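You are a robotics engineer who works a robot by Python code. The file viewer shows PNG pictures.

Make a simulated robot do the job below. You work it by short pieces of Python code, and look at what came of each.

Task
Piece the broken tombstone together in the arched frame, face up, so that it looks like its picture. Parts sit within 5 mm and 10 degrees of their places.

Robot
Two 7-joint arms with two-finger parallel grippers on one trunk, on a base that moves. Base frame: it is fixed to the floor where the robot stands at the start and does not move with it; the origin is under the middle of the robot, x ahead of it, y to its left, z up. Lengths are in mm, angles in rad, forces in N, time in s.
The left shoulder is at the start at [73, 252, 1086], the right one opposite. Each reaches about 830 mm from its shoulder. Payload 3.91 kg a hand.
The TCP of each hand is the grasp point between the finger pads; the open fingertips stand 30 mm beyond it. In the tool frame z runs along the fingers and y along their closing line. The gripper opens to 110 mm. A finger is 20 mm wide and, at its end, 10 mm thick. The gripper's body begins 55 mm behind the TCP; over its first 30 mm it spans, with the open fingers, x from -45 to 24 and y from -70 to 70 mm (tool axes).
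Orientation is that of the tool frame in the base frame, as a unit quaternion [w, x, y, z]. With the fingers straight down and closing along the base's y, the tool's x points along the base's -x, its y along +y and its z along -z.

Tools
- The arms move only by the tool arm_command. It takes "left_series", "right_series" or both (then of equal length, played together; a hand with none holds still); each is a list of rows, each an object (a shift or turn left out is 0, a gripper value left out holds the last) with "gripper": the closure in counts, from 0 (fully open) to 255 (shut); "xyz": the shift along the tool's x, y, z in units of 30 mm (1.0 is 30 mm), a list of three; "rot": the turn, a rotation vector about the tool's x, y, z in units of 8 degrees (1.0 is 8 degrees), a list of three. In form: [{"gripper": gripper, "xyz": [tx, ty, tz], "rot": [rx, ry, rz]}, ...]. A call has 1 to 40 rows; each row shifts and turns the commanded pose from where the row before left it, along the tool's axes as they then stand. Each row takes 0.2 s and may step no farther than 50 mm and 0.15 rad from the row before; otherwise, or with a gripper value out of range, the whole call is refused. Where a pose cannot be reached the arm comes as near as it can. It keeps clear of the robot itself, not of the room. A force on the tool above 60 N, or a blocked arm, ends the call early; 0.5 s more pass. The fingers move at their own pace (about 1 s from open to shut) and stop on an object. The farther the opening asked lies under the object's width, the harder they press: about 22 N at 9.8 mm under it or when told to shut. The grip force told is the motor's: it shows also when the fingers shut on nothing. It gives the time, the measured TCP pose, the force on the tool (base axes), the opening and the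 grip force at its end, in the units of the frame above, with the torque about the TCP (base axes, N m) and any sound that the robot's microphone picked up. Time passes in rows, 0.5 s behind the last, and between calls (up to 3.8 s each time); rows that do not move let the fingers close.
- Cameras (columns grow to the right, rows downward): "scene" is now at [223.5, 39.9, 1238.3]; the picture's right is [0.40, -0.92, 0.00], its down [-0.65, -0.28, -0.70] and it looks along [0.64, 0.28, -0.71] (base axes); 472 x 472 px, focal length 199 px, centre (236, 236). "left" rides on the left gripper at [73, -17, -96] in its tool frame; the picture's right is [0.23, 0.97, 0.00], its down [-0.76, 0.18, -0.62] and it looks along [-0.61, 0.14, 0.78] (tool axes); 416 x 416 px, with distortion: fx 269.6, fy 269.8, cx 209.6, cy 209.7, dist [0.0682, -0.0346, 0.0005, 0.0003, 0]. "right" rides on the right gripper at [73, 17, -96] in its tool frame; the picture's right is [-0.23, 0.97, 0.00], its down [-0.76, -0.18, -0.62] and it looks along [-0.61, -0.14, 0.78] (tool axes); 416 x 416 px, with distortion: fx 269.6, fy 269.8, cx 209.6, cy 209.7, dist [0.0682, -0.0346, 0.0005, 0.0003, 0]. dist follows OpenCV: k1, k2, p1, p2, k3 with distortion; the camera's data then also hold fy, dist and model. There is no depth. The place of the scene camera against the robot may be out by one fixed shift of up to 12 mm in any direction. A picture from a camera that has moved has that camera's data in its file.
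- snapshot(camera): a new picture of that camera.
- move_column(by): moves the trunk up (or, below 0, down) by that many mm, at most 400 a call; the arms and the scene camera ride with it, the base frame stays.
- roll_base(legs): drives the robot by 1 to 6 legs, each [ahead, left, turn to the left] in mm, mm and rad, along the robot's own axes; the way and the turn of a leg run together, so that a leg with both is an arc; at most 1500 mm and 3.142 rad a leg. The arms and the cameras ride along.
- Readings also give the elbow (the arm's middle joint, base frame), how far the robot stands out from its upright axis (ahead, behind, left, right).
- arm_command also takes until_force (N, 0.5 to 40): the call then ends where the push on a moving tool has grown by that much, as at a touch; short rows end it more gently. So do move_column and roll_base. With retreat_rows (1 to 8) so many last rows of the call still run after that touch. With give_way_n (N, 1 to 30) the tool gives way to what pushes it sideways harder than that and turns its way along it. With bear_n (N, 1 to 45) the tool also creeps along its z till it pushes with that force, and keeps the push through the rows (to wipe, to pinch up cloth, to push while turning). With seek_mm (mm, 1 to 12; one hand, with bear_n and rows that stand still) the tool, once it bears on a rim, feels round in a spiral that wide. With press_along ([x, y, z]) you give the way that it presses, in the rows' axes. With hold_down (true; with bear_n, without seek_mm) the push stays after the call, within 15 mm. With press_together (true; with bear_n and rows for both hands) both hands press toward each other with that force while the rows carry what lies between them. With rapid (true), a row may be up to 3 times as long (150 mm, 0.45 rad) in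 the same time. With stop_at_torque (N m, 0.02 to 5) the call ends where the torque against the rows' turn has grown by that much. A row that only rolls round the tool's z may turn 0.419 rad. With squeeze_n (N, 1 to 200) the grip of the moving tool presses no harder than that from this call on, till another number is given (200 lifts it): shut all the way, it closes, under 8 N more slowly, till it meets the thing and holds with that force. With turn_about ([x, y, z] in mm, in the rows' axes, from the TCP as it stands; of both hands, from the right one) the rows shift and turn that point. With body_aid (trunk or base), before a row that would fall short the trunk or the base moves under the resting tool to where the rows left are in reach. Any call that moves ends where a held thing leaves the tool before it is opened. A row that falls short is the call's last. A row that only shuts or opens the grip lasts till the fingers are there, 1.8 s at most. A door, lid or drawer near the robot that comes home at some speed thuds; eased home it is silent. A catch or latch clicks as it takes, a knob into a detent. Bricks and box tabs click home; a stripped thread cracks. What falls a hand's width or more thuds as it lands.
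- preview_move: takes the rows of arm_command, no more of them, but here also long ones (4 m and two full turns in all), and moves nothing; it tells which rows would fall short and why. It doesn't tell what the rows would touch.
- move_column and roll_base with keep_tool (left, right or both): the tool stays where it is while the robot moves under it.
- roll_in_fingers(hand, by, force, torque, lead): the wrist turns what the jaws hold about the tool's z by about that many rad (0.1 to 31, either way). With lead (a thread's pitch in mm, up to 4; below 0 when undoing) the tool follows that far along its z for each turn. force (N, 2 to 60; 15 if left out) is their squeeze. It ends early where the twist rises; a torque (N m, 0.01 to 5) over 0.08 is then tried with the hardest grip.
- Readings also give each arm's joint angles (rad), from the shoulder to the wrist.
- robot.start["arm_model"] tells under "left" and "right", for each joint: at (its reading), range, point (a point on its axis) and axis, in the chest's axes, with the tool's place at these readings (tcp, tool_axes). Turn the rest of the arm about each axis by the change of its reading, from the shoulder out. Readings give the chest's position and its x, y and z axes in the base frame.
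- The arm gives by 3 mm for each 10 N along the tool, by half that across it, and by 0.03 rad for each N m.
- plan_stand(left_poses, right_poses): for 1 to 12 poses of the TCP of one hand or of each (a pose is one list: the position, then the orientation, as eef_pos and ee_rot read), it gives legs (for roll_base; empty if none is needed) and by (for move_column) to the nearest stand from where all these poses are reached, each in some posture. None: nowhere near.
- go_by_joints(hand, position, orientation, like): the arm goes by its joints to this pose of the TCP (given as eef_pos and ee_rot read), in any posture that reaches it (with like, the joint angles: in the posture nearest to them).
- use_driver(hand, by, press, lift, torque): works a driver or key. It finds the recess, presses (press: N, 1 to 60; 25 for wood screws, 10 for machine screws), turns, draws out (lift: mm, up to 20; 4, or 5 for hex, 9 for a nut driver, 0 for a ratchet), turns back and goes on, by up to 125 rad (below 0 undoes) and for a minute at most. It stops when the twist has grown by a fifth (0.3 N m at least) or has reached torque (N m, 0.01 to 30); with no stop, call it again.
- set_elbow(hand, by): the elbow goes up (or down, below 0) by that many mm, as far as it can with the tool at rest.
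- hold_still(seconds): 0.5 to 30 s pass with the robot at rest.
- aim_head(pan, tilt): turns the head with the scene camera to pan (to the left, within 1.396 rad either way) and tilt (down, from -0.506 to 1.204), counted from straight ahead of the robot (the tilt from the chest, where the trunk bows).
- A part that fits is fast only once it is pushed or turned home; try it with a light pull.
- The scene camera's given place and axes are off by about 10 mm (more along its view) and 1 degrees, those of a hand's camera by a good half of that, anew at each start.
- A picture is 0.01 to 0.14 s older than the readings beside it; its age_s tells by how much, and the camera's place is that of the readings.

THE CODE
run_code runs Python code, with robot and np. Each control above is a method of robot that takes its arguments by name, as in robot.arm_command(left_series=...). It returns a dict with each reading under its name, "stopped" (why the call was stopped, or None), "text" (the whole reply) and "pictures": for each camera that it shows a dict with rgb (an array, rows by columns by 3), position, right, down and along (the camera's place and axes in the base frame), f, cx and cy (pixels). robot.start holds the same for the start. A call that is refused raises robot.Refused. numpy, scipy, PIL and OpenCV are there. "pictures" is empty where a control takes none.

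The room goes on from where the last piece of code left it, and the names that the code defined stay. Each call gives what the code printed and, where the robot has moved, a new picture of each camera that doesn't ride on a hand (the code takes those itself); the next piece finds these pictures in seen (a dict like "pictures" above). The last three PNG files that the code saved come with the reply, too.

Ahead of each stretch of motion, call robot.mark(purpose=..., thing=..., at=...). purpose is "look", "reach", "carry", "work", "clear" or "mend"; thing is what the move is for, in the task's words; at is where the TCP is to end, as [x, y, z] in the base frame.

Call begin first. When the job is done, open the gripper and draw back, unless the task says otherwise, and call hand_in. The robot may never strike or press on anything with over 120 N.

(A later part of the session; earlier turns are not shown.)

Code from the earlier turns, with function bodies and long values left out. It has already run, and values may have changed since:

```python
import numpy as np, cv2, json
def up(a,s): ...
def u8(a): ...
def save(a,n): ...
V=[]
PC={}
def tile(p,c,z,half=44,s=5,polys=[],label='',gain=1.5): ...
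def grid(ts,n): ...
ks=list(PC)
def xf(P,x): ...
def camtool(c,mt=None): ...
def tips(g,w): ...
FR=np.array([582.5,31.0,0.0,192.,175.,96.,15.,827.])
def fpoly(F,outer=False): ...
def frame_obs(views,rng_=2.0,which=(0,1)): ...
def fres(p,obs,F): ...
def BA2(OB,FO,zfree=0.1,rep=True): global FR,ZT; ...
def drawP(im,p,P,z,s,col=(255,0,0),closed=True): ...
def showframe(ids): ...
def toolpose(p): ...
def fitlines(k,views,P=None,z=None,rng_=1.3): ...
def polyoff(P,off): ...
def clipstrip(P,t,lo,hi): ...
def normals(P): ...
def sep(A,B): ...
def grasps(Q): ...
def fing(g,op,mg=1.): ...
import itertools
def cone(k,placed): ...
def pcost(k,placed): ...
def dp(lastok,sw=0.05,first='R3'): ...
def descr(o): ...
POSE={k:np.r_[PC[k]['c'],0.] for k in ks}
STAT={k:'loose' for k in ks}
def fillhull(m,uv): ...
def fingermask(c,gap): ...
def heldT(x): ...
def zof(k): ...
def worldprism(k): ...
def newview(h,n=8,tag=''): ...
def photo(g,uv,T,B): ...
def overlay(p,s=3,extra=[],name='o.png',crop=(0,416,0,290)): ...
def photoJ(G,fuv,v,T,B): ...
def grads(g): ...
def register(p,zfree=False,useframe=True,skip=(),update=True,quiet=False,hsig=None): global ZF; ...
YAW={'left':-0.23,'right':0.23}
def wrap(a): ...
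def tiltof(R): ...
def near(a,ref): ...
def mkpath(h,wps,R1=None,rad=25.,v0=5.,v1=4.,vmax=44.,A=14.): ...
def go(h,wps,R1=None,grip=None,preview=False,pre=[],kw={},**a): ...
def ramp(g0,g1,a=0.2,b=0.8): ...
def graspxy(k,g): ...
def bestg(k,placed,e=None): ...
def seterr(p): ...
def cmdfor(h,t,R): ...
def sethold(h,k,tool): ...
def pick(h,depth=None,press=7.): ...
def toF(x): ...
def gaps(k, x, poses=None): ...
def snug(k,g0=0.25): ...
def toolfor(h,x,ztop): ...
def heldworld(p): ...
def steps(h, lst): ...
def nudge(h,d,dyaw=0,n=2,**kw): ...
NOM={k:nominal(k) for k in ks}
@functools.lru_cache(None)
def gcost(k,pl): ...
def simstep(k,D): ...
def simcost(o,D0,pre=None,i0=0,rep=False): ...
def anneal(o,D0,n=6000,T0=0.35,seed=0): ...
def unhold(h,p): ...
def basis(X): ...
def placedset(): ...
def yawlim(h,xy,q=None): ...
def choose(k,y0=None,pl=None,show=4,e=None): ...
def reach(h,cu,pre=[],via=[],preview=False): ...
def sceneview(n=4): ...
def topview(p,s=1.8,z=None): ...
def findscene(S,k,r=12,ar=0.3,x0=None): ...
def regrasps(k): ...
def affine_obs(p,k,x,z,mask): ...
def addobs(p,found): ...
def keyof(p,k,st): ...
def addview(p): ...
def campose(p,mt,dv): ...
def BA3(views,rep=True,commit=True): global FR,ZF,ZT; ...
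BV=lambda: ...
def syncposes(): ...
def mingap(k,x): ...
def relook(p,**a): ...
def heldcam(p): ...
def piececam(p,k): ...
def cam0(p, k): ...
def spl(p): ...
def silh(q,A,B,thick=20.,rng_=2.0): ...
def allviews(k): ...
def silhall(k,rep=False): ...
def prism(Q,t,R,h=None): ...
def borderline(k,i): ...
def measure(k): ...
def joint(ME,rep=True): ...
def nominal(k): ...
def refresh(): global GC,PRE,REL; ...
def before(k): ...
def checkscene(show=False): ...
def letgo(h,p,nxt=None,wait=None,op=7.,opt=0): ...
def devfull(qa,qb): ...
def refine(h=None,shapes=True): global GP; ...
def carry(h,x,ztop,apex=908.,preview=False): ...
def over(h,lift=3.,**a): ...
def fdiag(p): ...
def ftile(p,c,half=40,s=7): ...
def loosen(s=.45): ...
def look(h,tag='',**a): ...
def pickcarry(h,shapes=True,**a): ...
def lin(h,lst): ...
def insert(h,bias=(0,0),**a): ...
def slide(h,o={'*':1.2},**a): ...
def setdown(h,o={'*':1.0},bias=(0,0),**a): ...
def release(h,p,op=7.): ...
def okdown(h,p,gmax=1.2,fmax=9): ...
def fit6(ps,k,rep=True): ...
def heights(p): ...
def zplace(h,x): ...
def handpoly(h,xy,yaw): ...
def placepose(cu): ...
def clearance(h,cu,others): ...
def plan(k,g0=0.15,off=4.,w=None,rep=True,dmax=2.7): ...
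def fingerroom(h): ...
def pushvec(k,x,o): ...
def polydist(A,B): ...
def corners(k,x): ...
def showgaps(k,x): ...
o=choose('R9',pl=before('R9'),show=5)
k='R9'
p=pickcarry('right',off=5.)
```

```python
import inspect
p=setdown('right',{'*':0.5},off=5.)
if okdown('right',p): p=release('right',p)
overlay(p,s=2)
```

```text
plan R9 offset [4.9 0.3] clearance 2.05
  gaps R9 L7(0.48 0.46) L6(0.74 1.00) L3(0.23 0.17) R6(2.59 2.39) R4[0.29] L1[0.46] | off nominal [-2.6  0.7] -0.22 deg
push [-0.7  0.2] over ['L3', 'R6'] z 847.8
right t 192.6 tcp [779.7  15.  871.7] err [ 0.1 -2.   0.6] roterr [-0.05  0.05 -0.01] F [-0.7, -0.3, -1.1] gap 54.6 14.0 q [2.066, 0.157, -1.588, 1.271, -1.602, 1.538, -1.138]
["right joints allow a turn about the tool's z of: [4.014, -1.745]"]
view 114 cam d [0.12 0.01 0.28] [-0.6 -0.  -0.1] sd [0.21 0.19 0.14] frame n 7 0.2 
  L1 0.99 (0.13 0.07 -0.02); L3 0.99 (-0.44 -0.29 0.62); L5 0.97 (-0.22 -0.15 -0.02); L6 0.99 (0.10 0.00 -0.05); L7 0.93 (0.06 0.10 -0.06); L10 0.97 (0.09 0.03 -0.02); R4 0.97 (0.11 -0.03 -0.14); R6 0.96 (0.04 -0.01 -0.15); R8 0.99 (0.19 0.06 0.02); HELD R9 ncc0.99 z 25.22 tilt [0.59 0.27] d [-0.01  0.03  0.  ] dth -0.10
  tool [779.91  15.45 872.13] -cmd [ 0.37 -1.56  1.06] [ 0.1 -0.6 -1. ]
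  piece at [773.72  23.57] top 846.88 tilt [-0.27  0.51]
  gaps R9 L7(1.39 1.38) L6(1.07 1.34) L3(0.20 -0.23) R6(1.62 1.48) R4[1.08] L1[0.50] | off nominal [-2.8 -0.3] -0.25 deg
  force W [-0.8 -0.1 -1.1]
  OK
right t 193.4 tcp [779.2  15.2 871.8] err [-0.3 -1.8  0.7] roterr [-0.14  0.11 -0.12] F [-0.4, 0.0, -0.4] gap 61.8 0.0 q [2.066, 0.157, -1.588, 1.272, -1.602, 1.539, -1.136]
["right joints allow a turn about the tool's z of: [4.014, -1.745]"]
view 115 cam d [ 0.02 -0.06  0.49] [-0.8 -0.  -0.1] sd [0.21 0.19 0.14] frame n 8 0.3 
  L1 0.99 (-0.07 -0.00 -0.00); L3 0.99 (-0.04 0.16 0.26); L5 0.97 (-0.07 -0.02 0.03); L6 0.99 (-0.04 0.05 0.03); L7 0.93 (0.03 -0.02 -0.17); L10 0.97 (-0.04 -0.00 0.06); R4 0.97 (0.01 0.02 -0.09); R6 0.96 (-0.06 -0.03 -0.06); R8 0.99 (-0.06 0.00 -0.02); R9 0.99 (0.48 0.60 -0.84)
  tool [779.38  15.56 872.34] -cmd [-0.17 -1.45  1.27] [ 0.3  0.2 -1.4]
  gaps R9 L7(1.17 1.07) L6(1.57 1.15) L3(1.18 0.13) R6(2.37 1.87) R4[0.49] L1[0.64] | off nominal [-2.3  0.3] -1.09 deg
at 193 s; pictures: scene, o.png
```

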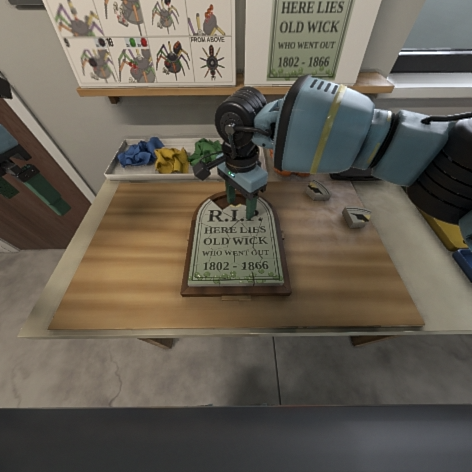

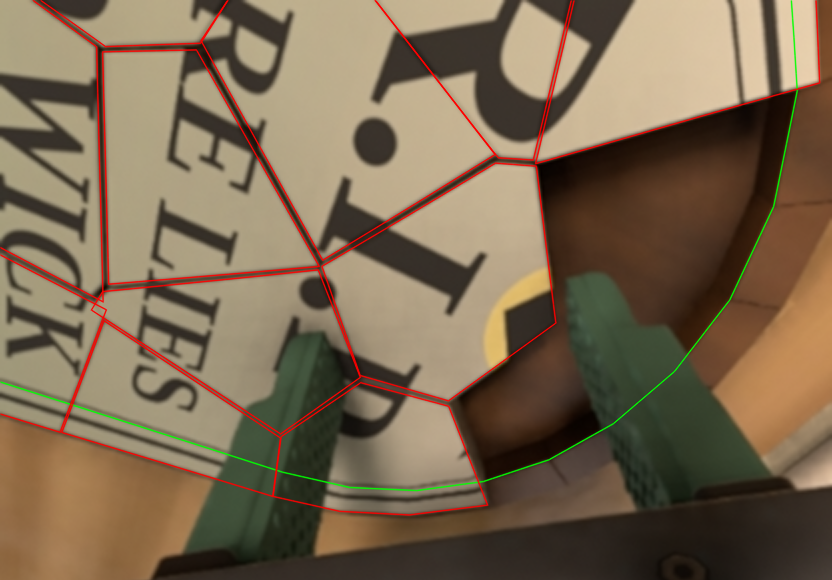

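```python
heights(p)
checkscene()
o=choose('R5',pl=before('R5'),show=6)
```

```text
115 L1 dz -0.3±0.5 tilt(-0.2 0.3)±0.8; L3 dz -0.1±0.8 tilt(0.0 -0.0)±0.7; L5 dz -0.1±1.5 tilt(-0.1 -0.4)±1.0; L6 dz -0.4±0.4 tilt(-0.2 0.6)±1.3; L7 dz 2.6±2.1 tilt(-2.0 0.4)±3.9; L10 dz 0.4±0.8 tilt(0.1 -0.3)±0.7; R4 dz 1.3±1.6 tilt(-0.7 -0.0)±2.5; R6 dz -1.1±1.3 tilt(-0.4 -0.6)±0.6; R8 dz 0.8±1.1 tilt(0.5 0.7)±1.4; R9 dz -0.6±0.4 tilt(-0.4 1.2)±0.5
scene check, unsure: []
   R5 e 1 w63 b9 m7 al0 yaw -32 -> 6 DROP cost 0.79
   R5 e 1 w63 b9 m7 al0 yaw -212 -> -174 DROP cost 0.99
   R5 e 5 w63 b-10 m7 al0 yaw -178 -> -140 DROP cost 0.99
   R5 e 0 w54 b-4 m-0 al5 yaw -86 -> -48 DROP cost 1.89
   R5 e 4 w54 b10 m0 al5 yaw -91 -> -53 DROP cost 2.09
   R5 e 0 w54 b-4 m-0 al5 yaw -266 -> -228 DROP cost 2.14
at 193 s; pictures: none, as the robot has not moved
```

```python
import cv2
from PIL import Image
print(PC['R5'].keys())
xt,xo=plan('R5',off=3.)
print(np.round(xt-NOM['R5'],3),np.round(xo-NOM['R5'],3)); showgaps('R5',xo)
for k in POSE:
    if STAT[k]=='placed': print(k,np.round((POSE[k]-NOM[k])[:2],1),round(np.degrees(wrap(POSE[k][2]-NOM[k][2])),2),end='; ')
```

```text
dict_keys(['ref', 'uv', 'P', 'c', 'Q', 'G', 'X', 'T'])
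plan R5 offset [-0.1 -1.3] clearance 1.09
  gaps R5 R4(0.28 0.17) R9(2.11 2.80) F7(1.52 1.33) F8(1.01 0.78) F9(0.32 0.15) L7[2.78] | off nominal [-1.5  1.8] -0.20 deg
[-1.45   1.85  -0.003] [-1.6    0.5   -0.003]
  gaps R5 R4(1.21 1.10) R9(1.10 1.81) F7(1.84 1.65) F8(1.66 1.43) F9(1.26 1.09) L7[2.53] | off nominal [-1.6  0.5] -0.20 deg
L1 [-1.5  0.3] -0.28; L2 [-2.6  0.9] -0.31; L3 [-1.6 -0.2] 0.72; L4 [ 0.7 -0.9] 0.35; L5 [-0.3 -0.9] -0.1; L6 [-1.9  1.6] -0.51; L7 [-1.8  0.6] -0.45; L8 [-1.4  0.5] -0.03; L9 [0.5 1.8] 0.59; L10 [-0.8 -0.7] 0.05; R1 [-2.5  0.4] 0.44; R3 [-1.3  0.4] 0.04; R4 [-2.2  0.3] -0.09; R6 [-1.6 -0.8] -0.19; R7 [-1.4  0.4] 0.35; R8 [-1.8  0.5] -0.64; R9 [-2.3  0.3] -1.09; R10 [-1.6  0.7] -0.65;
at 193 s; pictures: none, as the robot has not moved
```

```python
def drawplan(items,name='d.png',box=(730,870,-80,140),S=5):
    im=np.full((int((box[1]-box[0])*S),int((box[3]-box[2])*S),3),255,np.uint8)
    def px(P): P=np.atleast_2d(P); return np.c_[(box[3]-P[:,1])*S,(box[1]-P[:,0])*S]
    def pl(P,c): cv2.polylines(im,[np.round(px(P)*16).astype(np.int32)],True,c,1,cv2.LINE_AA,4)
    pl(fpoly(FR),(0,160,0))
    for k in ks:
        if STAT[k]=='placed':
            Q=xf(PC[k]['Q'],POSE[k]); pl(Q,(0,0,0)); c=px(Q.mean(0))[0]; cv2.putText(im,k,(int(c[0]),int(c[1])),0,.5,(0,0,0))
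    for k,x,g in items:
        Q=xf(PC[k]['Q'],x); pl(Q,(255,0,0))
        for i in range(len(Q)):
            m=px((Q[i]+Q[(i+1)%len(Q)])/2*.9+Q.mean(0)*.1)[0]; cv2.putText(im,str(i),(int(m[0]),int(m[1])),0,.4,(255,0,0))
        if g is not None:
            n=g['n']; t=np.array([-n[1],n[0]])
            for s in(1,-1):
                R=np.array([g['c']+s*n*(g['w']/2+a)+t*b for a,b in[(0,-10),(10,-10),(10,10),(0,10)]]); pl(xf(R,x),(0,0,255))
    Image.fromarray(im).save(name)
o2=choose('R2',y0=0.1,pl=before('R2'),show=6)
drawplan([('R5',xo,o[0]['g']),('R2',NOM['R2'],o2[0]['g'])])
print(POSE['R5'],POSE['R2'],np.degrees(YAW['right']))
```

```text
R2 e 0 w48 b0 m7 al0 yaw -154 -> -110 DROP cost 0.53
   R2 e 6 w69 b4 m8 al0 yaw -38 -> 7 DROP cost 0.60
   R2 e 1 w69 b-4 m8 al0 yaw -89 -> -45 DROP cost 0.68
   R2 e 6 w69 b4 m8 al0 yaw -218 -> -173 DROP cost 0.85
   R2 e 1 w69 b-4 m8 al0 yaw -269 -> -225 DROP cost 0.93
   R2 e 3 w48 b-13 m4 al0 yaw -157 -> -113 DROP cost 1.48
[ 765.53832458 -287.12312134    0.00386665] [ 865.76423795 -209.72737844    0.0016901 ] -51.55922307866499
at 193 s; pictures: d.png
```

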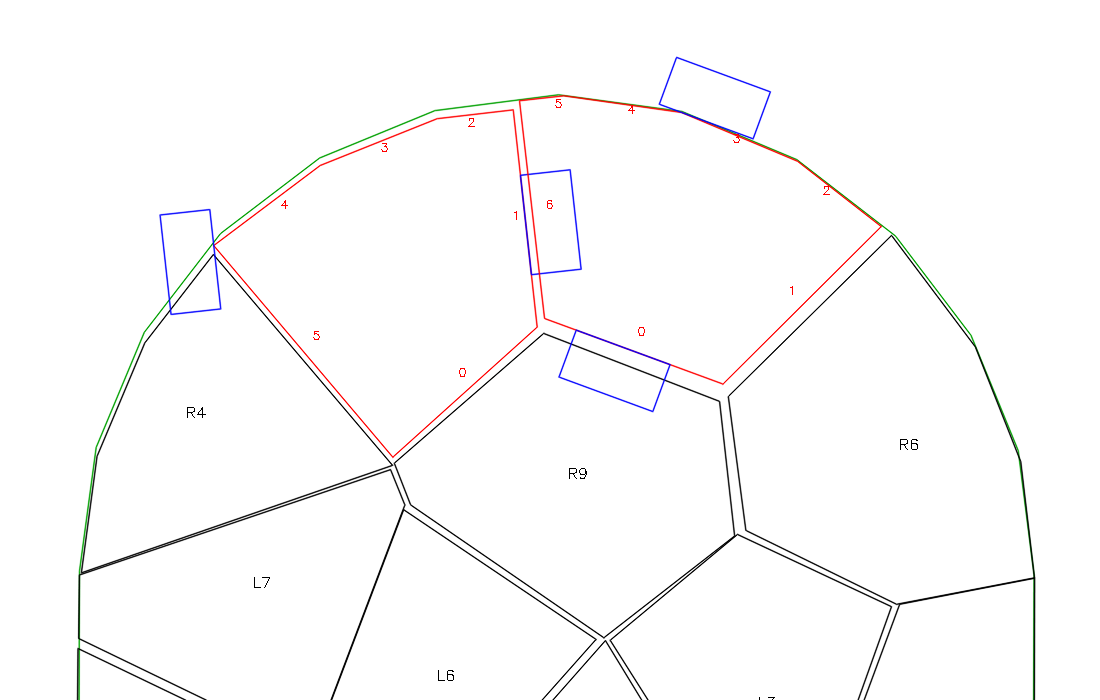

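```python
reach('right',o[0]); p=look('right','hover R5'); addview(p); fingerroom('right'); overlay(p,s=2)
```

```text
right t 196.0 tcp [ 771.3 -287.8  875.4] err [-2.1 -1.9 -0.6] roterr [-0.21  0.09  0.19] F [-0.3, -0.1, -0.1] gap 72.6 0.1 q [2.082, 0.881, -1.593, 1.578, -1.588, 1.531, -1.895]
["right joints allow a turn about the tool's z of: [4.887, -1.047]"]
view 116 cam d [0.28 0.34 0.11] [ 0.   0.9 -1.1] sd [0.24 0.24 0.28] frame n 0  
  R5 0.99 (-0.03 -0.03 -0.19)
  tool [ 772.15 -287.84  875.62] -cmd [-1.19 -1.91 -0.38] [ 1.4 -2.6  3.2]
finger room R2 31.7
at 196 s; pictures: scene, o.png
```

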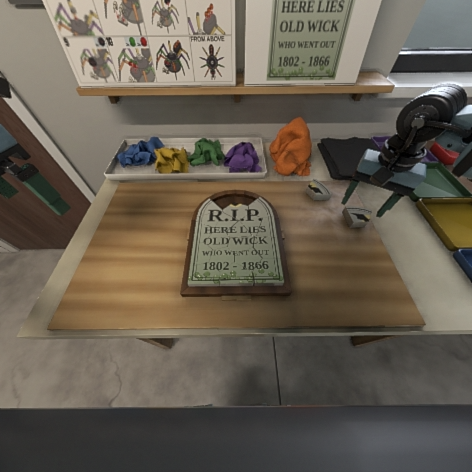

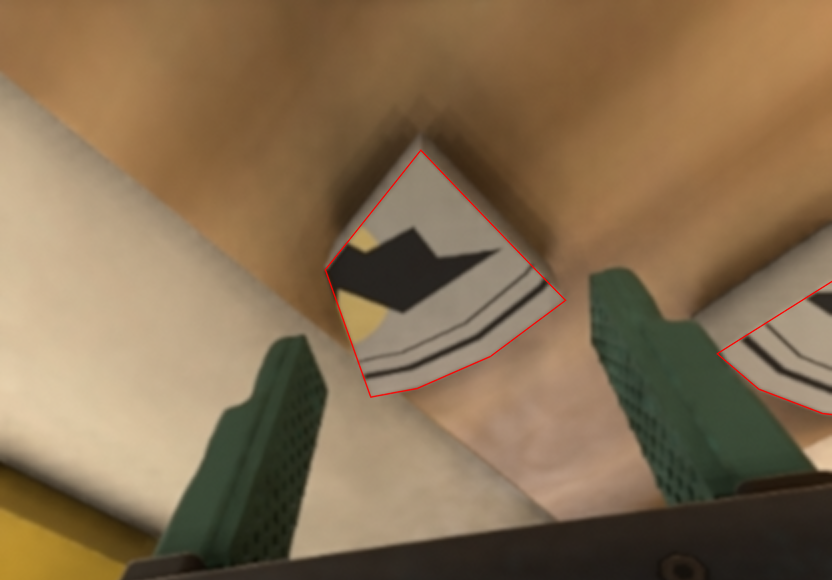

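```python
p=pickcarry('right',off=3.)
```

```text
right t 197.2 tcp [ 774.9 -287.   858.1] err [ 0.4 -2.9  0.7] roterr [-0.03 -0.1  -0.14] F [-0.3, 0.1, -0.2] gap 61.6 13.7 q [2.051, 0.871, -1.6, 1.569, -1.609, 1.497, -1.885]
["right joints allow a turn about the tool's z of: [4.887, -1.047]"]
view 117 cam d [-0.24 -0.05 -0.61] [-0.3  0.3  0.1] sd [0.45 0.45 0.25] frame n 0  
  R5 0.99 (0.96 0.19 -0.13)
  tool [ 773.7  -285.87  857.45] -cmd [-0.81 -1.8   0.  ] [ 0.1 -3.2 -0. ]
held [ 5.562 -4.76   0.561 24.779 -0.001  0.001] depth 5.2 w 62.5
mounts [ -0.7  -0.5  -5.  -15.2  -2.6  -5.8  -1.3  -6.5   1.   -0.2   7.5   7.7   4.4  -1.8]
FR [580.415  29.372  -0.004 190.904 175.09   95.643  15.396 828.616] [0.1  0.08 0.   0.11 0.17 0.16 0.02 0.2 ] ZT [832.66   7.98] [0.2  0.09]
g,W,H1,R [  0.91 189.86 175.41  94.89] [0.15 0.39 0.59 0.27]
[(('L1', 2, 14), [3.3]), (('L2', 0, 16), [-3.8, -3.7]), (('L4', 0, 24), [3.6, 3.6]), (('L5', 2, 18), [-6.5]), (('L7', 0, 16), [4.7]), (('L7', 1, 28), [3.2, 3.4]), (('L8', 3, 18), [5.0]), (('R5', 3, 27), [-4.2]), (('R6', 0, 34), [-3.5, -3.3]), (('R9', 0, 20), [4.6, 5.1])]
changed []
plan R5 offset [-0.1 -1.3] clearance 1.06
  gaps R5 R4(0.16 0.32) R9(2.03 2.51) F7(1.56 1.35) F8(1.09 0.80) F9(0.40 0.16) L7[2.92] | off nominal [-1.4  1.6] -0.30 deg
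right t 200.0 tcp [820.4  65.9 889.5] err [-1.5 -0.6  0.2] roterr [-0.07  0.07  0.08] F [0.2, 0.2, -0.4] gap 61.6 14.2 q [2.101, -0.099, -1.585, 0.827, -1.569, 1.56, -2.332]
["right joints allow a turn about the tool's z of: [5.236, -0.524]"]
view 118 cam d [0.25 0.43 0.6 ] [-0.7  0.7 -0.1] sd [0.24 0.23 0.18] frame n 6 0.3 
  L3 0.98 (-0.07 -0.10 -0.04); L7 0.96 (0.15 -0.20 -0.08); R4 0.99 (-0.23 0.10 0.16); HELD R5 ncc0.99 z 24.45 tilt [0.33 0.34] d [ 0.04  0.01 -0.17] dth 0.04; R6 0.99 (-0.04 -0.20 0.04); R9 0.98 (-0.14 -0.17 -0.01)
  tool [821.6   65.06 889.52] -cmd [-0.29 -1.44  0.26] [-2.2  0.3  0.5]
  piece at [816.48  59.66] top 865.08 tilt [-0.54  0.25]
  gaps R5 R4(1.74 1.81) R9(1.09 1.61) F7(1.75 1.56) F8(1.73 1.46) F9(1.45 1.24) L7[2.90] | off nominal [-1.4 -0.1] -0.24 deg
118 [(0, 4, [-0.23, -0.23]), (0, 5, [0.07, 0.07]), (1, 3, [0.18, -0.02]), (1, 4, [0.02, 0.22]), (1, 11, [-0.05, 0.15]), (1, 12, [0.01, 0.01])]
at 200 s; pictures: scene, a.png, o.png
```

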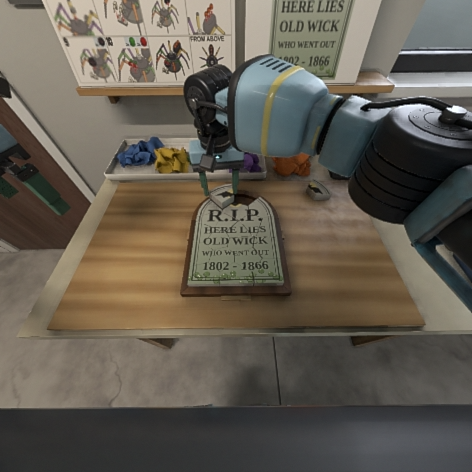

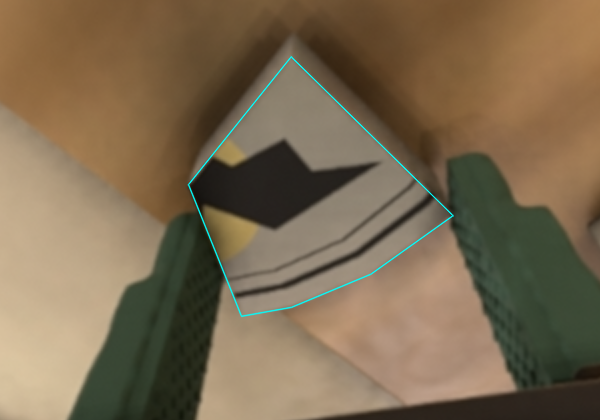

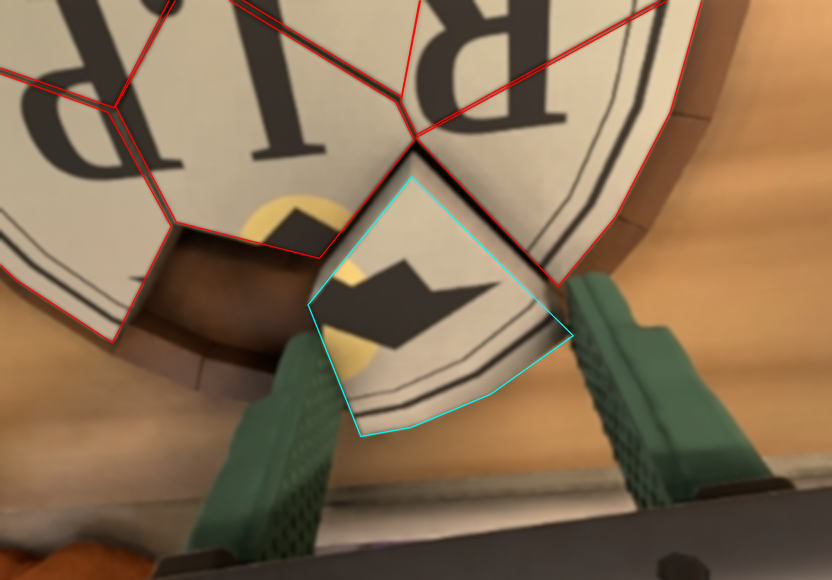

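```python
p=insert('right',off=3.); overlay(p,s=2)
```

```text
plan R5 offset [-0.1 -1.4] clearance 1.18
  gaps R5 R4(0.15 0.22) R9(2.21 2.73) F7(1.71 1.52) F8(1.18 0.91) F9(0.44 0.23) L7[2.72] | off nominal [-1.6  1.8] -0.25 deg
over ['R4'] z 848.6
right t 201.6 tcp [820.9  65.7 872.8] err [-0.6 -1.  -0. ] roterr [-0.07 -0.07  0.08] F [-0.2, -0.6, 0.0] gap 61.6 13.3 q [2.075, -0.086, -1.593, 0.852, -1.581, 1.524, -2.32]
["right joints allow a turn about the tool's z of: [5.236, -0.524]"]
view 119 cam d [0.03 0.15 0.4 ] [-0.5 -0.3 -0.3] sd [0.24 0.23 0.17] frame n 5 0.1 
  L7 0.96 (-0.02 0.05 -0.12); R4 0.98 (-0.06 0.04 0.06); HELD R5 ncc0.99 z 24.27 tilt [0.48 0.49] d [ 0.1   0.03 -0.19] dth -0.06; R6 0.99 (-0.11 -0.04 -0.25); R9 0.98 (-0.04 -0.02 -0.05)
  tool [820.42  65.3  873.53] -cmd [-1.07 -1.43  0.69] [ 0.4 -1.9 -0. ]
  piece at [815.34  60.21] top 849.18 tilt [-0.02  0.01]
  gaps R5 R4(0.73 0.65) R9(0.66 1.16) F7(2.85 2.63) F8(2.60 2.28) F9(2.01 1.76) L7[1.71] | off nominal [-2.5  0.5] -0.34 deg
  force W [-0.4 -0.5  0. ]
at 202 s; pictures: scene, o.png
```

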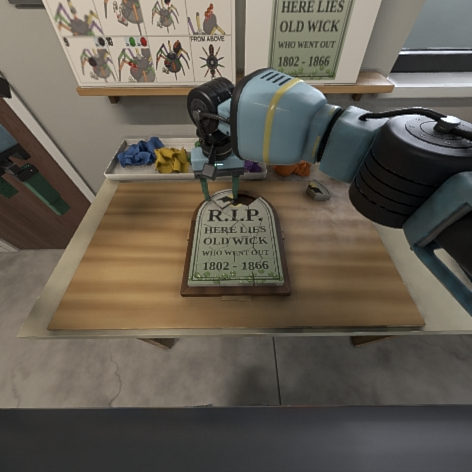

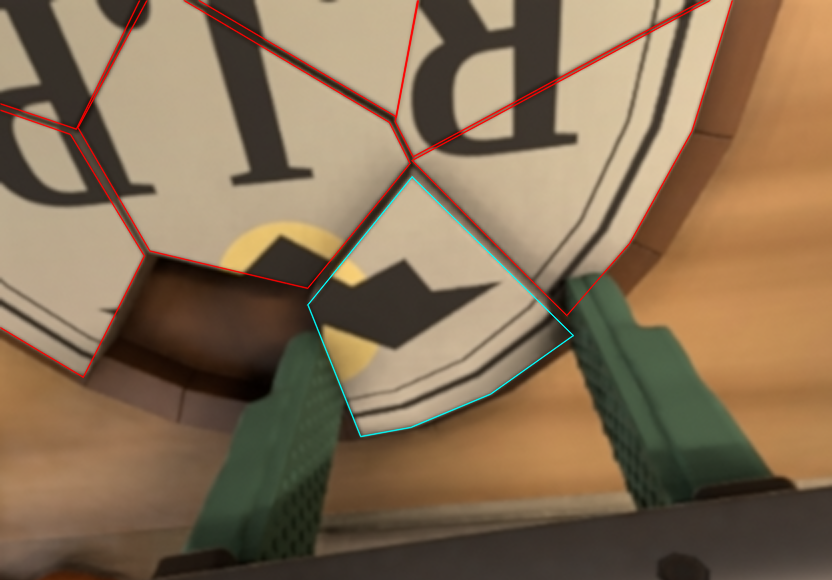

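```python
p=slide('right',{'R4':0.5},off=3.)
if okdown('right',p): p=release('right',p)
overlay(p,s=2)
if STAT['R5']=='placed':
    heights(p); xt,xo=plan('R2',off=3.)
```

```text
plan R5 offset [-0.1 -1.5] clearance 1.19
  gaps R5 R4(0.17 0.19) R9(2.29 2.85) F7(1.69 1.50) F8(1.14 0.88) F9(0.38 0.17) L7[2.82] | off nominal [-1.6  1.9] -0.23 deg
push [-0.2  0.4]
right t 202.9 tcp [821.4  67.7 872.7] err [-0.8 -0.9  0.3] roterr [-0.19  0.06  0.09] F [-2.5, -2.6, 0.2] gap 61.6 13.4 q [2.075, -0.099, -1.595, 0.827, -1.58, 1.529, -2.334]
["right joints allow a turn about the tool's z of: [5.236, -0.524]"]
view 120 cam d [-0.11 -0.18  0.51] [0.4 0.2 0.2] sd [0.24 0.23 0.18] frame n 5 0.2 
  L7 0.95 (-0.04 -0.01 -0.07); R4 0.98 (-0.03 -0.01 -0.00); HELD R5 ncc0.99 z 24.12 tilt [0.57 0.63] d [ 0.08  0.01 -0.15] dth -0.02; R6 0.99 (0.06 -0.08 0.07); R9 0.98 (-0.01 -0.06 0.09)
  tool [821.31  66.39 873.22] -cmd [-0.86 -2.21  0.78] [-3.2  3.6  1.7]
  piece at [816.04  61.21] top 849.06 tilt [-0.31  0.44]
  gaps R5 R4(0.34 0.45) R9(1.85 2.41) F7(1.95 1.78) F8(1.51 1.28) F9(0.85 0.68) L7[2.52] | off nominal [-1.8  1.5] -0.15 deg
  force W [-3.2 -1.8  0.2]
  OK
right t 203.4 tcp [822.8  67.8 874.1] err [ 0.6 -0.8  1.7] roterr [0.17 0.26 0.09] F [-0.5, 0.4, 0.2] gap 69.1 0.0 q [2.073, -0.099, -1.59, 0.824, -1.578, 1.524, -2.339]
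["right joints allow a turn about the tool's z of: [5.236, -0.524]"]
view 121 cam d [ 0.04 -0.18  0.16] [ 0.7 -0.3 -0. ] sd [0.22 0.22 0.17] frame n 7 0.4 
  L7 0.95 (0.13 0.01 -0.01); R4 0.98 (0.11 -0.02 -0.03); R5 0.99 (0.66 0.28 0.70); R6 0.99 (0.02 0.18 -0.02); R9 0.98 (0.09 0.15 -0.05)
  tool [822.43  67.75 873.26] -cmd [ 0.26 -0.86  0.82] [4.9 1.9 2.8]
  gaps R5 R4(0.15 0.93) R9(2.03 3.09) F7(0.94 0.96) F8(0.58 0.65) F9(0.16 0.32) L7[2.99] | off nominal [-1.2  1.8] 0.54 deg
121 L7 dz 1.6±1.3 tilt(-0.8 -0.4)±4.0; R4 dz 0.0±0.9 tilt(-1.0 0.1)±1.1; R5 dz 1.5±0.4 tilt(-1.0 0.8)±0.4; R6 dz -1.4±1.5 tilt(0.0 -1.1)±1.0; R9 dz -1.1±0.5 tilt(-0.3 1.4)±0.6
plan R2 offset [0. 0.] clearance 1.50
  gaps R2 R5(2.60 2.20) R6(1.70 1.91) R9(1.50 1.91) F4(1.59 1.51) F5(1.70 1.68) F6(1.68 1.54) F7(1.73 1.58)  | off nominal [-1.5  0.3] -0.05 deg
at 203 s; pictures: scene, o.png
```

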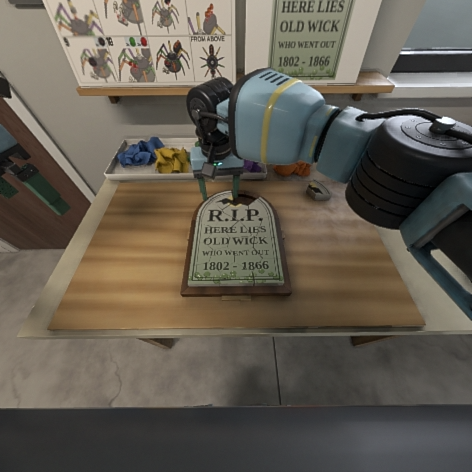

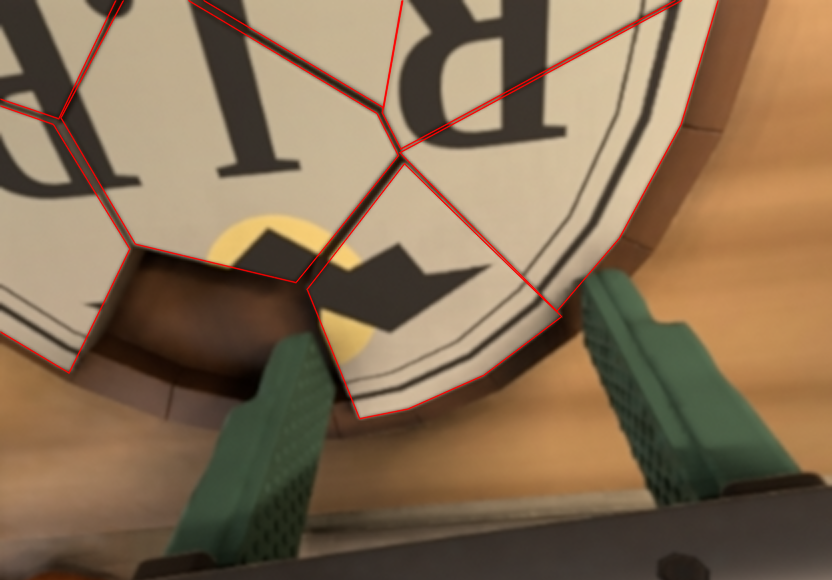

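```python
q=look('right','R5 again'); heights(q); showgaps('R5',POSE['R5']); overlay(q,s=2)
```

```text
view 122 cam d [ 0.1  -0.14  0.08] [ 0.6 -0.2 -0. ] sd [0.21 0.22 0.16] frame n 8 0.3 
  L7 0.95 (0.07 0.05 -0.03); R4 0.98 (0.06 0.01 -0.01); R5 0.99 (0.04 0.03 0.00); R6 0.99 (0.06 0.10 0.01); R9 0.98 (0.06 0.06 -0.01)
  tool [822.5   67.78 873.19] -cmd [ 0.33 -0.82  0.75] [5.  1.7 2.8]
122 L7 dz 1.5±1.3 tilt(-0.8 -0.4)±4.0; R4 dz -0.0±0.9 tilt(-1.0 0.1)±1.1; R5 dz 1.4±0.4 tilt(-1.0 0.8)±0.4; R6 dz -1.4±1.5 tilt(0.0 -1.1)±1.0; R9 dz -1.1±0.5 tilt(-0.3 1.4)±0.6
  gaps R5 R4(0.11 0.90) R9(1.99 3.06) F7(0.90 0.92) F8(0.53 0.61) F9(0.11 0.27) L7[2.97] | off nominal [-1.1  1.8] 0.55 deg
at 203 s; pictures: o.png
```

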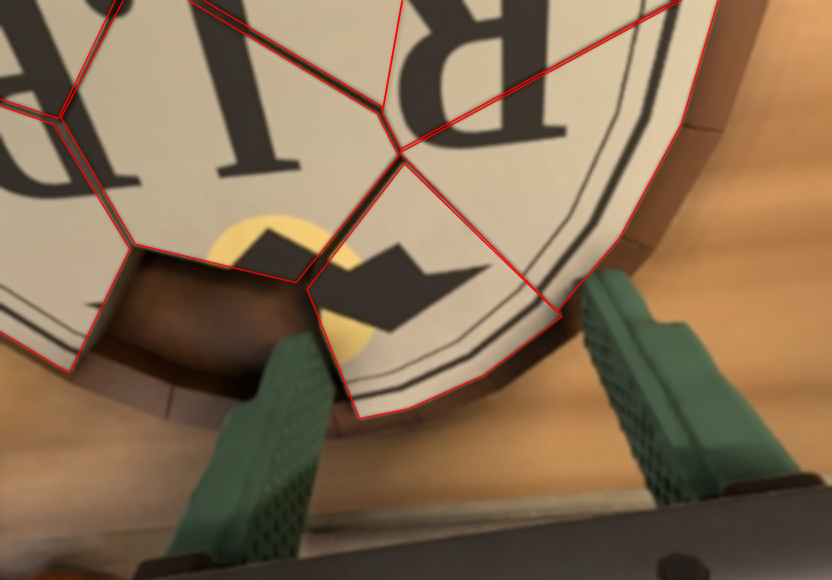

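```python
checkscene()
o=choose('R2',pl=before('R2'),show=6)
xt,xo=plan('R2',off=3.)
drawplan([('R2',xo,a['g']) for a in o[:3]])
for a in o[:3]:
    r=reach('right',a,preview=True); print(a['g']['e'],np.degrees(a['yaw']),r['text'][:400] if isinstance(r,dict) else r)
```

```text
scene check, unsure: []
   R2 e 0 w48 b-1 m10 al0 yaw -155 -> -110 DROP cost 0.53
   R2 e 6 w69 b4 m8 al0 yaw -38 -> 7 DROP cost 0.60
   R2 e 1 w69 b-4 m8 al0 yaw -89 -> -45 DROP cost 0.68
   R2 e 6 w69 b4 m8 al0 yaw -218 -> -173 DROP cost 0.85
   R2 e 1 w69 b-4 m8 al0 yaw -269 -> -225 DROP cost 0.93
   R2 e 3 w48 b-12 m4 al0 yaw -157 -> -113 DROP cost 1.38
plan R2 offset [0. 0.] clearance 1.50
  gaps R2 R5(2.58 2.19) R6(1.66 1.87) R9(1.50 1.92) F4(1.59 1.50) F5(1.67 1.65) F6(1.63 1.50) F7(1.67 1.53)  | off nominal [-1.4  0.3] -0.04 deg
0 -154.5370987474301 every row is in reach
6 -37.62832294249235 every row is in reach
1 -89.28777286952592 every row is in reach
at 203 s; pictures: scene, d.png
```

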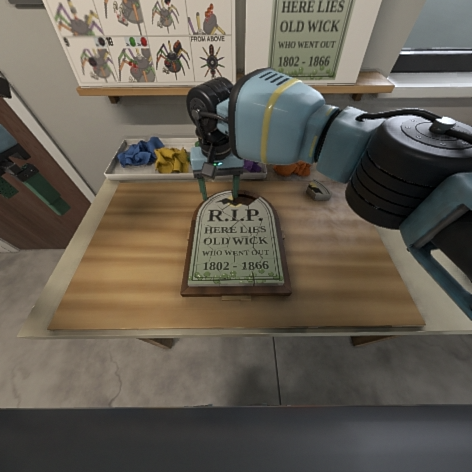

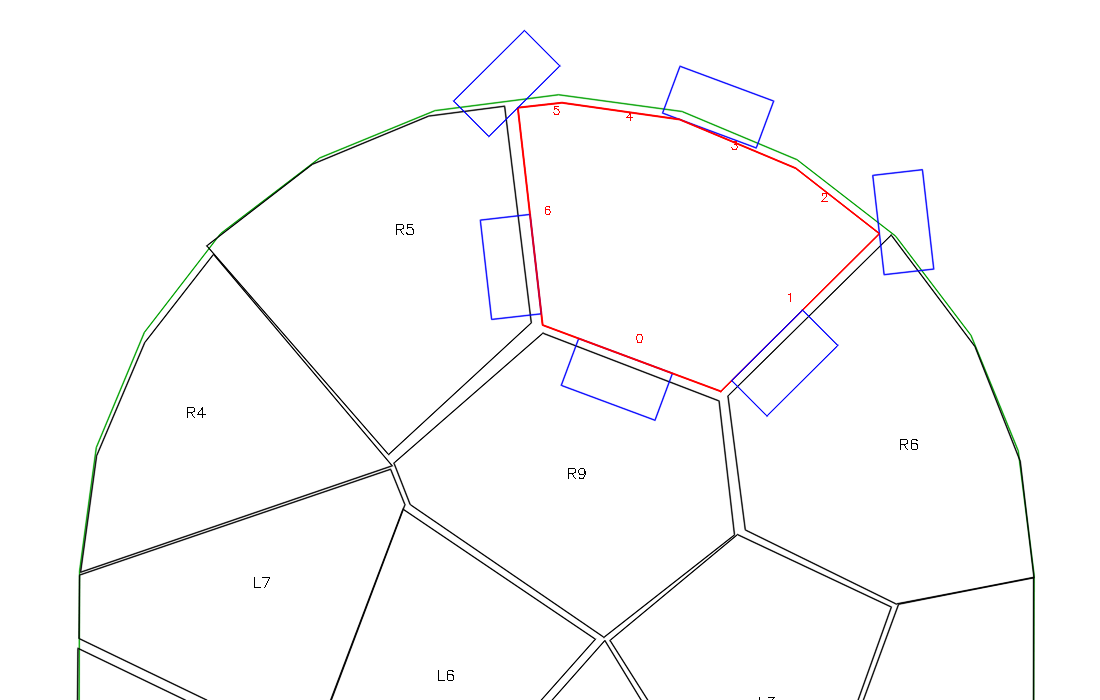

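```python
reach('right',o[1]); p=look('right','hover R2'); addview(p); fingerroom('right'); overlay(p,s=2)
```

```text
right t 205.9 tcp [ 860.4 -215.   876.2] err [ 0.1 -1.5  0.2] roterr [ 0.31  0.1  -0.07] F [0.1, -0.3, 0.1] gap 79.0 0.0 q [2.073, 0.51, -1.569, 1.098, -1.587, 1.543, -1.901]
["right joints allow a turn about the tool's z of: [4.887, -1.047]"]
view 123 cam d [0.16 0.64 0.72] [-0.1  0.7 -0.4] sd [0.24 0.24 0.25] frame n 0  
  R2 0.99 (-0.01 -0.06 -0.00)
  tool [ 859.86 -214.38  876.99] -cmd [-0.47 -0.88  0.99] [ 5.5  0.9 -0.8]
finger room frame 123.7
at 206 s; pictures: scene, o.png
```

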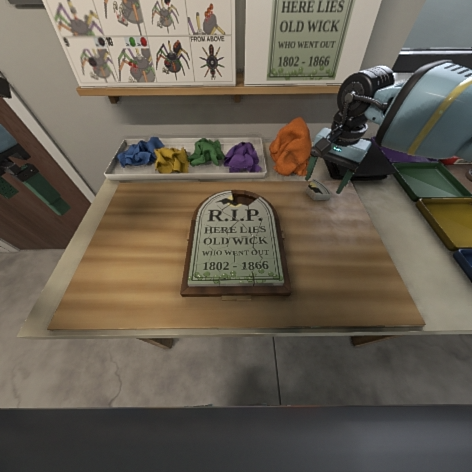

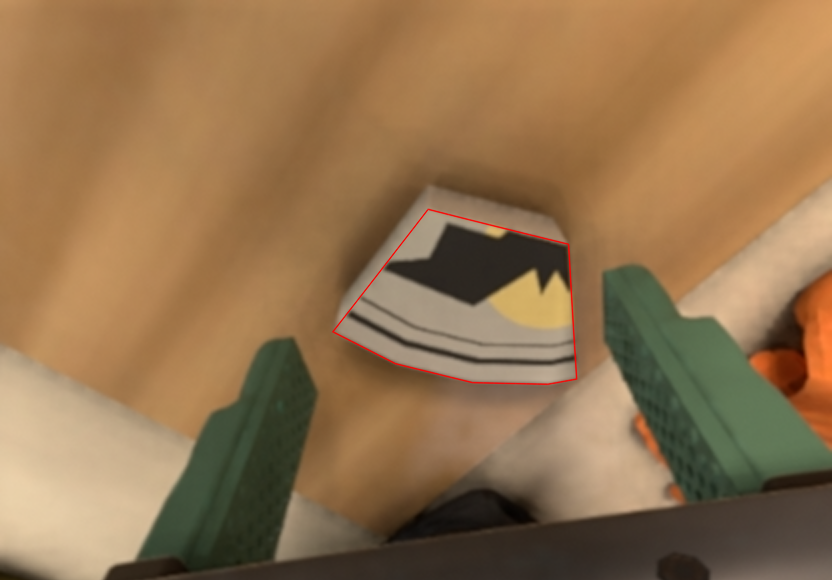

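```python
p=pickcarry('right',off=3.)
```

```text
right t 207.2 tcp [ 860.9 -214.5  856.7] err [ 0.1 -1.8  0.6] roterr [-0.04  0.11 -0.11] F [0.7, 0.4, 0.6] gap 68.1 13.4 q [2.042, 0.499, -1.58, 1.082, -1.606, 1.513, -1.904]
["right joints allow a turn about the tool's z of: [4.887, -1.047]"]
view 124 cam d [-0.01  0.04  0.4 ] [ 0.7  0.4 -0. ] sd [0.45 0.45 0.24] frame n 0  
  R2 0.99 (0.04 -0.18 0.09)
  tool [ 861.12 -214.15  855.88] -cmd [ 0.34 -1.48 -0.19] [ 0.5  2.4 -0. ]
held [-1.099  6.256  0.659 23.186 -0.005  0.002] depth 6.8 w 69.0
mounts [ -0.7  -0.6  -5.  -15.2  -2.6  -5.8  -1.3  -6.5   1.   -0.2   7.5   7.7   4.3  -1.4]
FR [580.415  29.371  -0.004 190.923 175.095  95.627  15.4   828.596] [0.1  0.08 0.   0.11 0.17 0.15 0.02 0.2 ] ZT [832.65   7.95] [0.2  0.09]
g,W,H1,R [  0.87 189.75 175.26  94.8 ] [0.15 0.39 0.58 0.27]
[(('L1', 2, 14), [3.4]), (('L2', 0, 16), [-3.8, -3.8]), (('L3', 4, 14), [3.8]), (('L4', 0, 24), [3.9, 3.8]), (('L5', 2, 18), [-6.6]), (('L7', 0, 16), [4.7]), (('L7', 1, 28), [3.2, 3.3]), (('L8', 3, 18), [4.9]), (('R5', 3, 27), [-4.2]), (('R6', 0, 34), [-3.4, -3.3]), (('R9', 0, 20), [4.7, 5.0])]
changed []
plan R2 offset [0. 0.] clearance 1.47
  gaps R2 R5(2.27 2.07) R6(1.75 1.76) R9(1.47 1.92) F4(1.58 1.50) F5(1.66 1.63) F6(1.61 1.47) F7(1.64 1.49)  | off nominal [-1.2  0.3] -0.07 deg
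right t 209.6 tcp [821.2  -0.7 887.9] err [-0.8 -0.6  0.3] roterr [ 0.   -0.11  0.14] F [-0.3, 0.4, -1.5] gap 68.0 12.9 q [2.101, 0.117, -1.583, 1.072, -1.574, 1.559, -2.307]
["right joints allow a turn about the tool's z of: [5.236, -0.698]"]
view 125 cam d [ 0.18 -0.01 -0.28] [-0.3  0.2  0.3] sd [0.25 0.24 0.17] frame n 4 0.6 
  HELD R2 ncc0.98 z 22.85 tilt [-0.34  0.5 ] d [ 0.06  0.02 -0.08] dth -0.11; R4 0.98 (0.06 0.06 -0.06); R5 0.99 (-0.09 0.32 0.12); R6 0.99 (-0.12 -0.02 -0.08); R9 0.98 (-0.09 0.13 0.07)
  tool [821.17  -1.48 887.64] -cmd [-0.84 -1.32  0.09] [0.1 0.5 1.9]
  piece at [821.39   4.76] top 864.77 tilt [0.03 0.47]
  gaps R2 R5(2.92 2.64) R6(0.74 0.81) R9(0.71 1.11) F4(2.22 2.15) F5(2.54 2.52) F6(2.67 2.54) F7(2.82 2.67)  | off nominal [-2.4 -0.1] -0.07 deg
125 [(1, 1, [0.21, -0.19]), (1, 2, [0.01, 0.01]), (1, 3, [0.21, 0.21]), (1, 9, [-0.1, -0.0])]
at 210 s; pictures: scene, a.png, o.png
```

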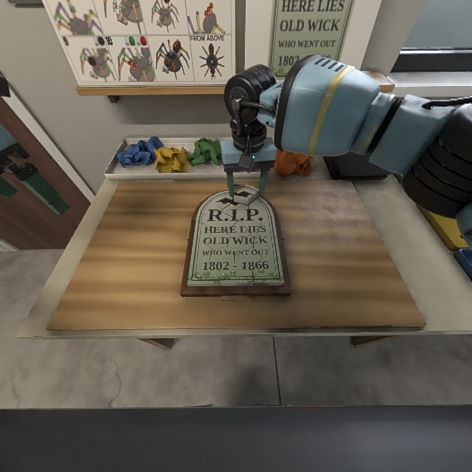

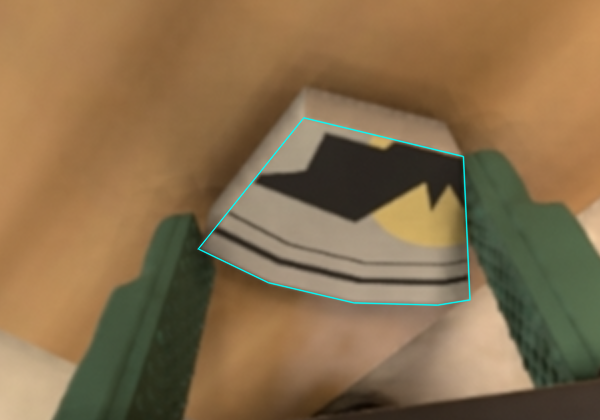

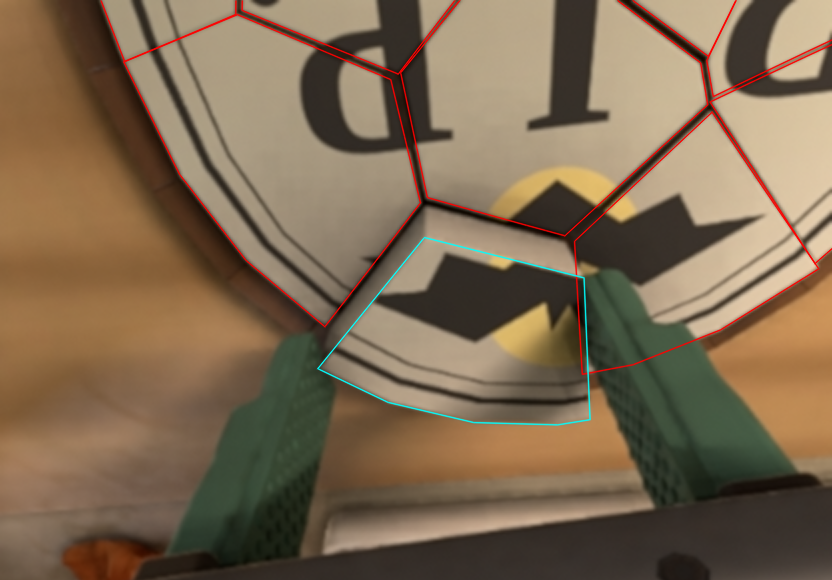

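```python
p=insert('right',off=3.); overlay(p,s=2)
```

```text
plan R2 offset [0. 0.] clearance 1.54
  gaps R2 R5(2.68 2.41) R6(1.73 1.81) R9(1.54 1.95) F4(1.61 1.55) F5(1.72 1.71) F6(1.70 1.57) F7(1.75 1.61)  | off nominal [-1.4  0.3] -0.05 deg
over ['R6', 'R5'] z 850.2
right t 211.1 tcp [823.3  -0.9 874.1] err [ 0.5 -1.1  1.2] roterr [ 0.11 -0.1   0.13] F [0.9, -0.9, -0.1] gap 68.0 13.5 q [2.082, 0.113, -1.595, 1.065, -1.592, 1.531, -2.311]
["right joints allow a turn about the tool's z of: [5.236, -0.698]"]
view 126 cam d [ 0.23 -0.52 -0.26] [ 1.5 -0.2  0.1] sd [0.25 0.24 0.17] frame n 3 0.2 
  HELD R2 ncc0.98 z 22.73 tilt [-0.33  0.72] d [ 0.08 -0.04 -0.12] dth -0.13; R5 0.99 (-0.01 0.12 -0.06); R6 0.99 (-0.05 0.01 -0.01); R9 0.97 (-0.03 0.03 0.05)
  tool [823.52  -1.22 873.46] -cmd [ 0.66 -1.43  0.53] [1.8 0.1 1.8]
  piece at [823.86   5.  ] top 850.71 tilt [0.06 0.19]
  gaps R2 R5(3.13 2.81) R6(2.72 2.70) R9(3.02 3.31) F4(0.48 0.36) F5(0.39 0.32) F6(0.26 0.07) F7(0.30 0.13)  | off nominal [0.1 0.2] -0.19 deg
  force W [ 0.6 -1.1 -0.1]
at 211 s; pictures: scene, o.png
```

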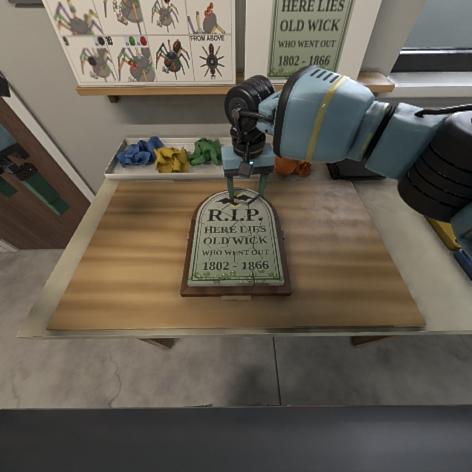

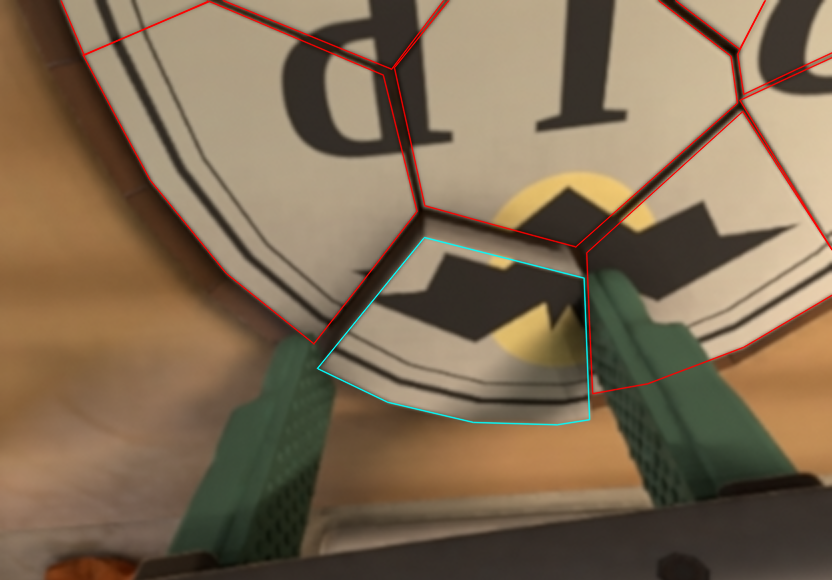

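```python
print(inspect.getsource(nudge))
p=nudge('right',[-1.8,0.3,-0.5])
print(type(p))
overlay(p,s=2)
```

```text
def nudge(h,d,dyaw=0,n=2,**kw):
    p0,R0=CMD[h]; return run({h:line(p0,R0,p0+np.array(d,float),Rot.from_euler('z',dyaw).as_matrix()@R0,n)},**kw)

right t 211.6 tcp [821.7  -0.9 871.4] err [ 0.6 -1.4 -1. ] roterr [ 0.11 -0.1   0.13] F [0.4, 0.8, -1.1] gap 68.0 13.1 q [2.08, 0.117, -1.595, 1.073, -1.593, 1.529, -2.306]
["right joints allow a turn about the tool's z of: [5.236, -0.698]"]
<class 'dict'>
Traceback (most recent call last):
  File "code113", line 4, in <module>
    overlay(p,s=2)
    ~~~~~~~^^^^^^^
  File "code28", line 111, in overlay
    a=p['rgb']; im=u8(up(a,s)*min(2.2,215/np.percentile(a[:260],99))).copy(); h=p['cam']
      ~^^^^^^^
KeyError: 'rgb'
at 212 s; pictures: scene
```

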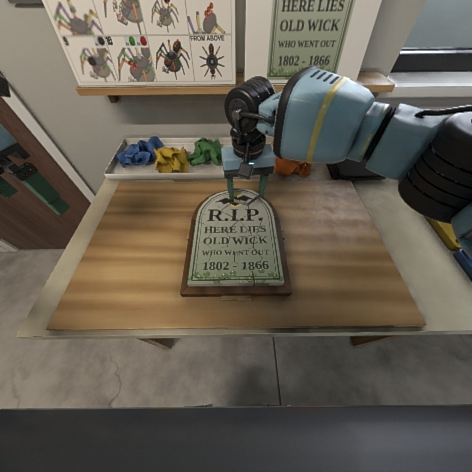

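```python
p=look('right','down R2'); okdown('right',p,gmax=2.); overlay(p,s=2)
```

```text
view 127 cam d [ 0.65 -0.12 -0.02] [0.7 0.5 0.4] sd [0.25 0.24 0.17] frame n 3 0.1 
  HELD R2 ncc0.98 z 22.63 tilt [-0.32  0.86] d [ 0.07 -0.02 -0.1 ] dth -0.07; R5 0.99 (-0.32 0.02 -0.00); R6 0.99 (0.00 0.02 0.05); R9 0.97 (-0.06 0.02 0.13)
  tool [822.25  -1.18 872.26] -cmd [ 1.19 -1.69 -0.18] [ 2.5 -0.6  2.3]
  piece at [822.53   5.03] top 849.61 tilt [0.08 0.29]
  gaps R2 R5(3.03 2.67) R6(1.81 1.72) R9(1.88 2.06) F4(1.57 1.44) F5(1.64 1.55) F6(1.57 1.37) F7(1.60 1.42)  | off nominal [-1.2  0.2] -0.23 deg
  OK
at 212 s; pictures: o.png
```

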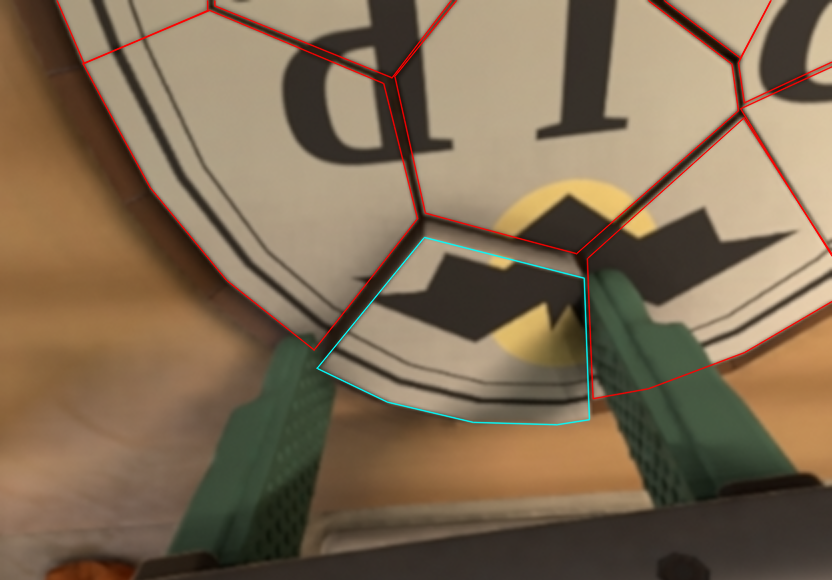

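```python
p=release('right',p); heights(p); overlay(p,s=2)
Image.fromarray(u8(up(p['rgb'],2))).save('raw.png')
```

```text
right t 212.1 tcp [822.2   0.3 872.2] err [ 1.2 -0.2 -0.2] roterr [ 0.22 -0.12  0.13] F [-0.5, -0.4, -0.6] gap 75.1 0.1 q [2.079, 0.115, -1.595, 1.07, -1.593, 1.529, -2.306]
["right joints allow a turn about the tool's z of: [5.236, -0.698]"]
view 128 cam d [ 0.1   0.01 -0.13] [0.2 0.1 0. ] sd [0.22 0.23 0.16] frame n 6 0.3 
  R2 0.99 (0.63 -0.05 -0.09); R5 0.99 (0.03 0.02 0.03); R6 0.99 (0.01 -0.05 -0.05); R9 0.97 (0.02 -0.10 -0.10)
  tool [822.18  -0.11 872.15] -cmd [ 1.12 -0.62 -0.28] [ 2.2 -1.1  1.9]
  gaps R2 R5(3.24 2.79) R6(2.26 2.14) R9(2.43 2.62) F4(1.09 0.93) F5(1.07 0.93) F6(0.94 0.70) F7(0.95 0.76)  | off nominal [-0.6  0.2] -0.32 deg
128 R2 dz 0.7±0.3 tilt(-0.1 0.8)±0.4; R5 dz 0.6±1.1 tilt(-0.3 0.0)±0.7; R6 dz 0.5±0.4 tilt(0.6 0.1)±0.4; R9 dz -0.6±0.3 tilt(3.7 2.5)±0.9
at 212 s; pictures: scene, o.png, raw.png
```

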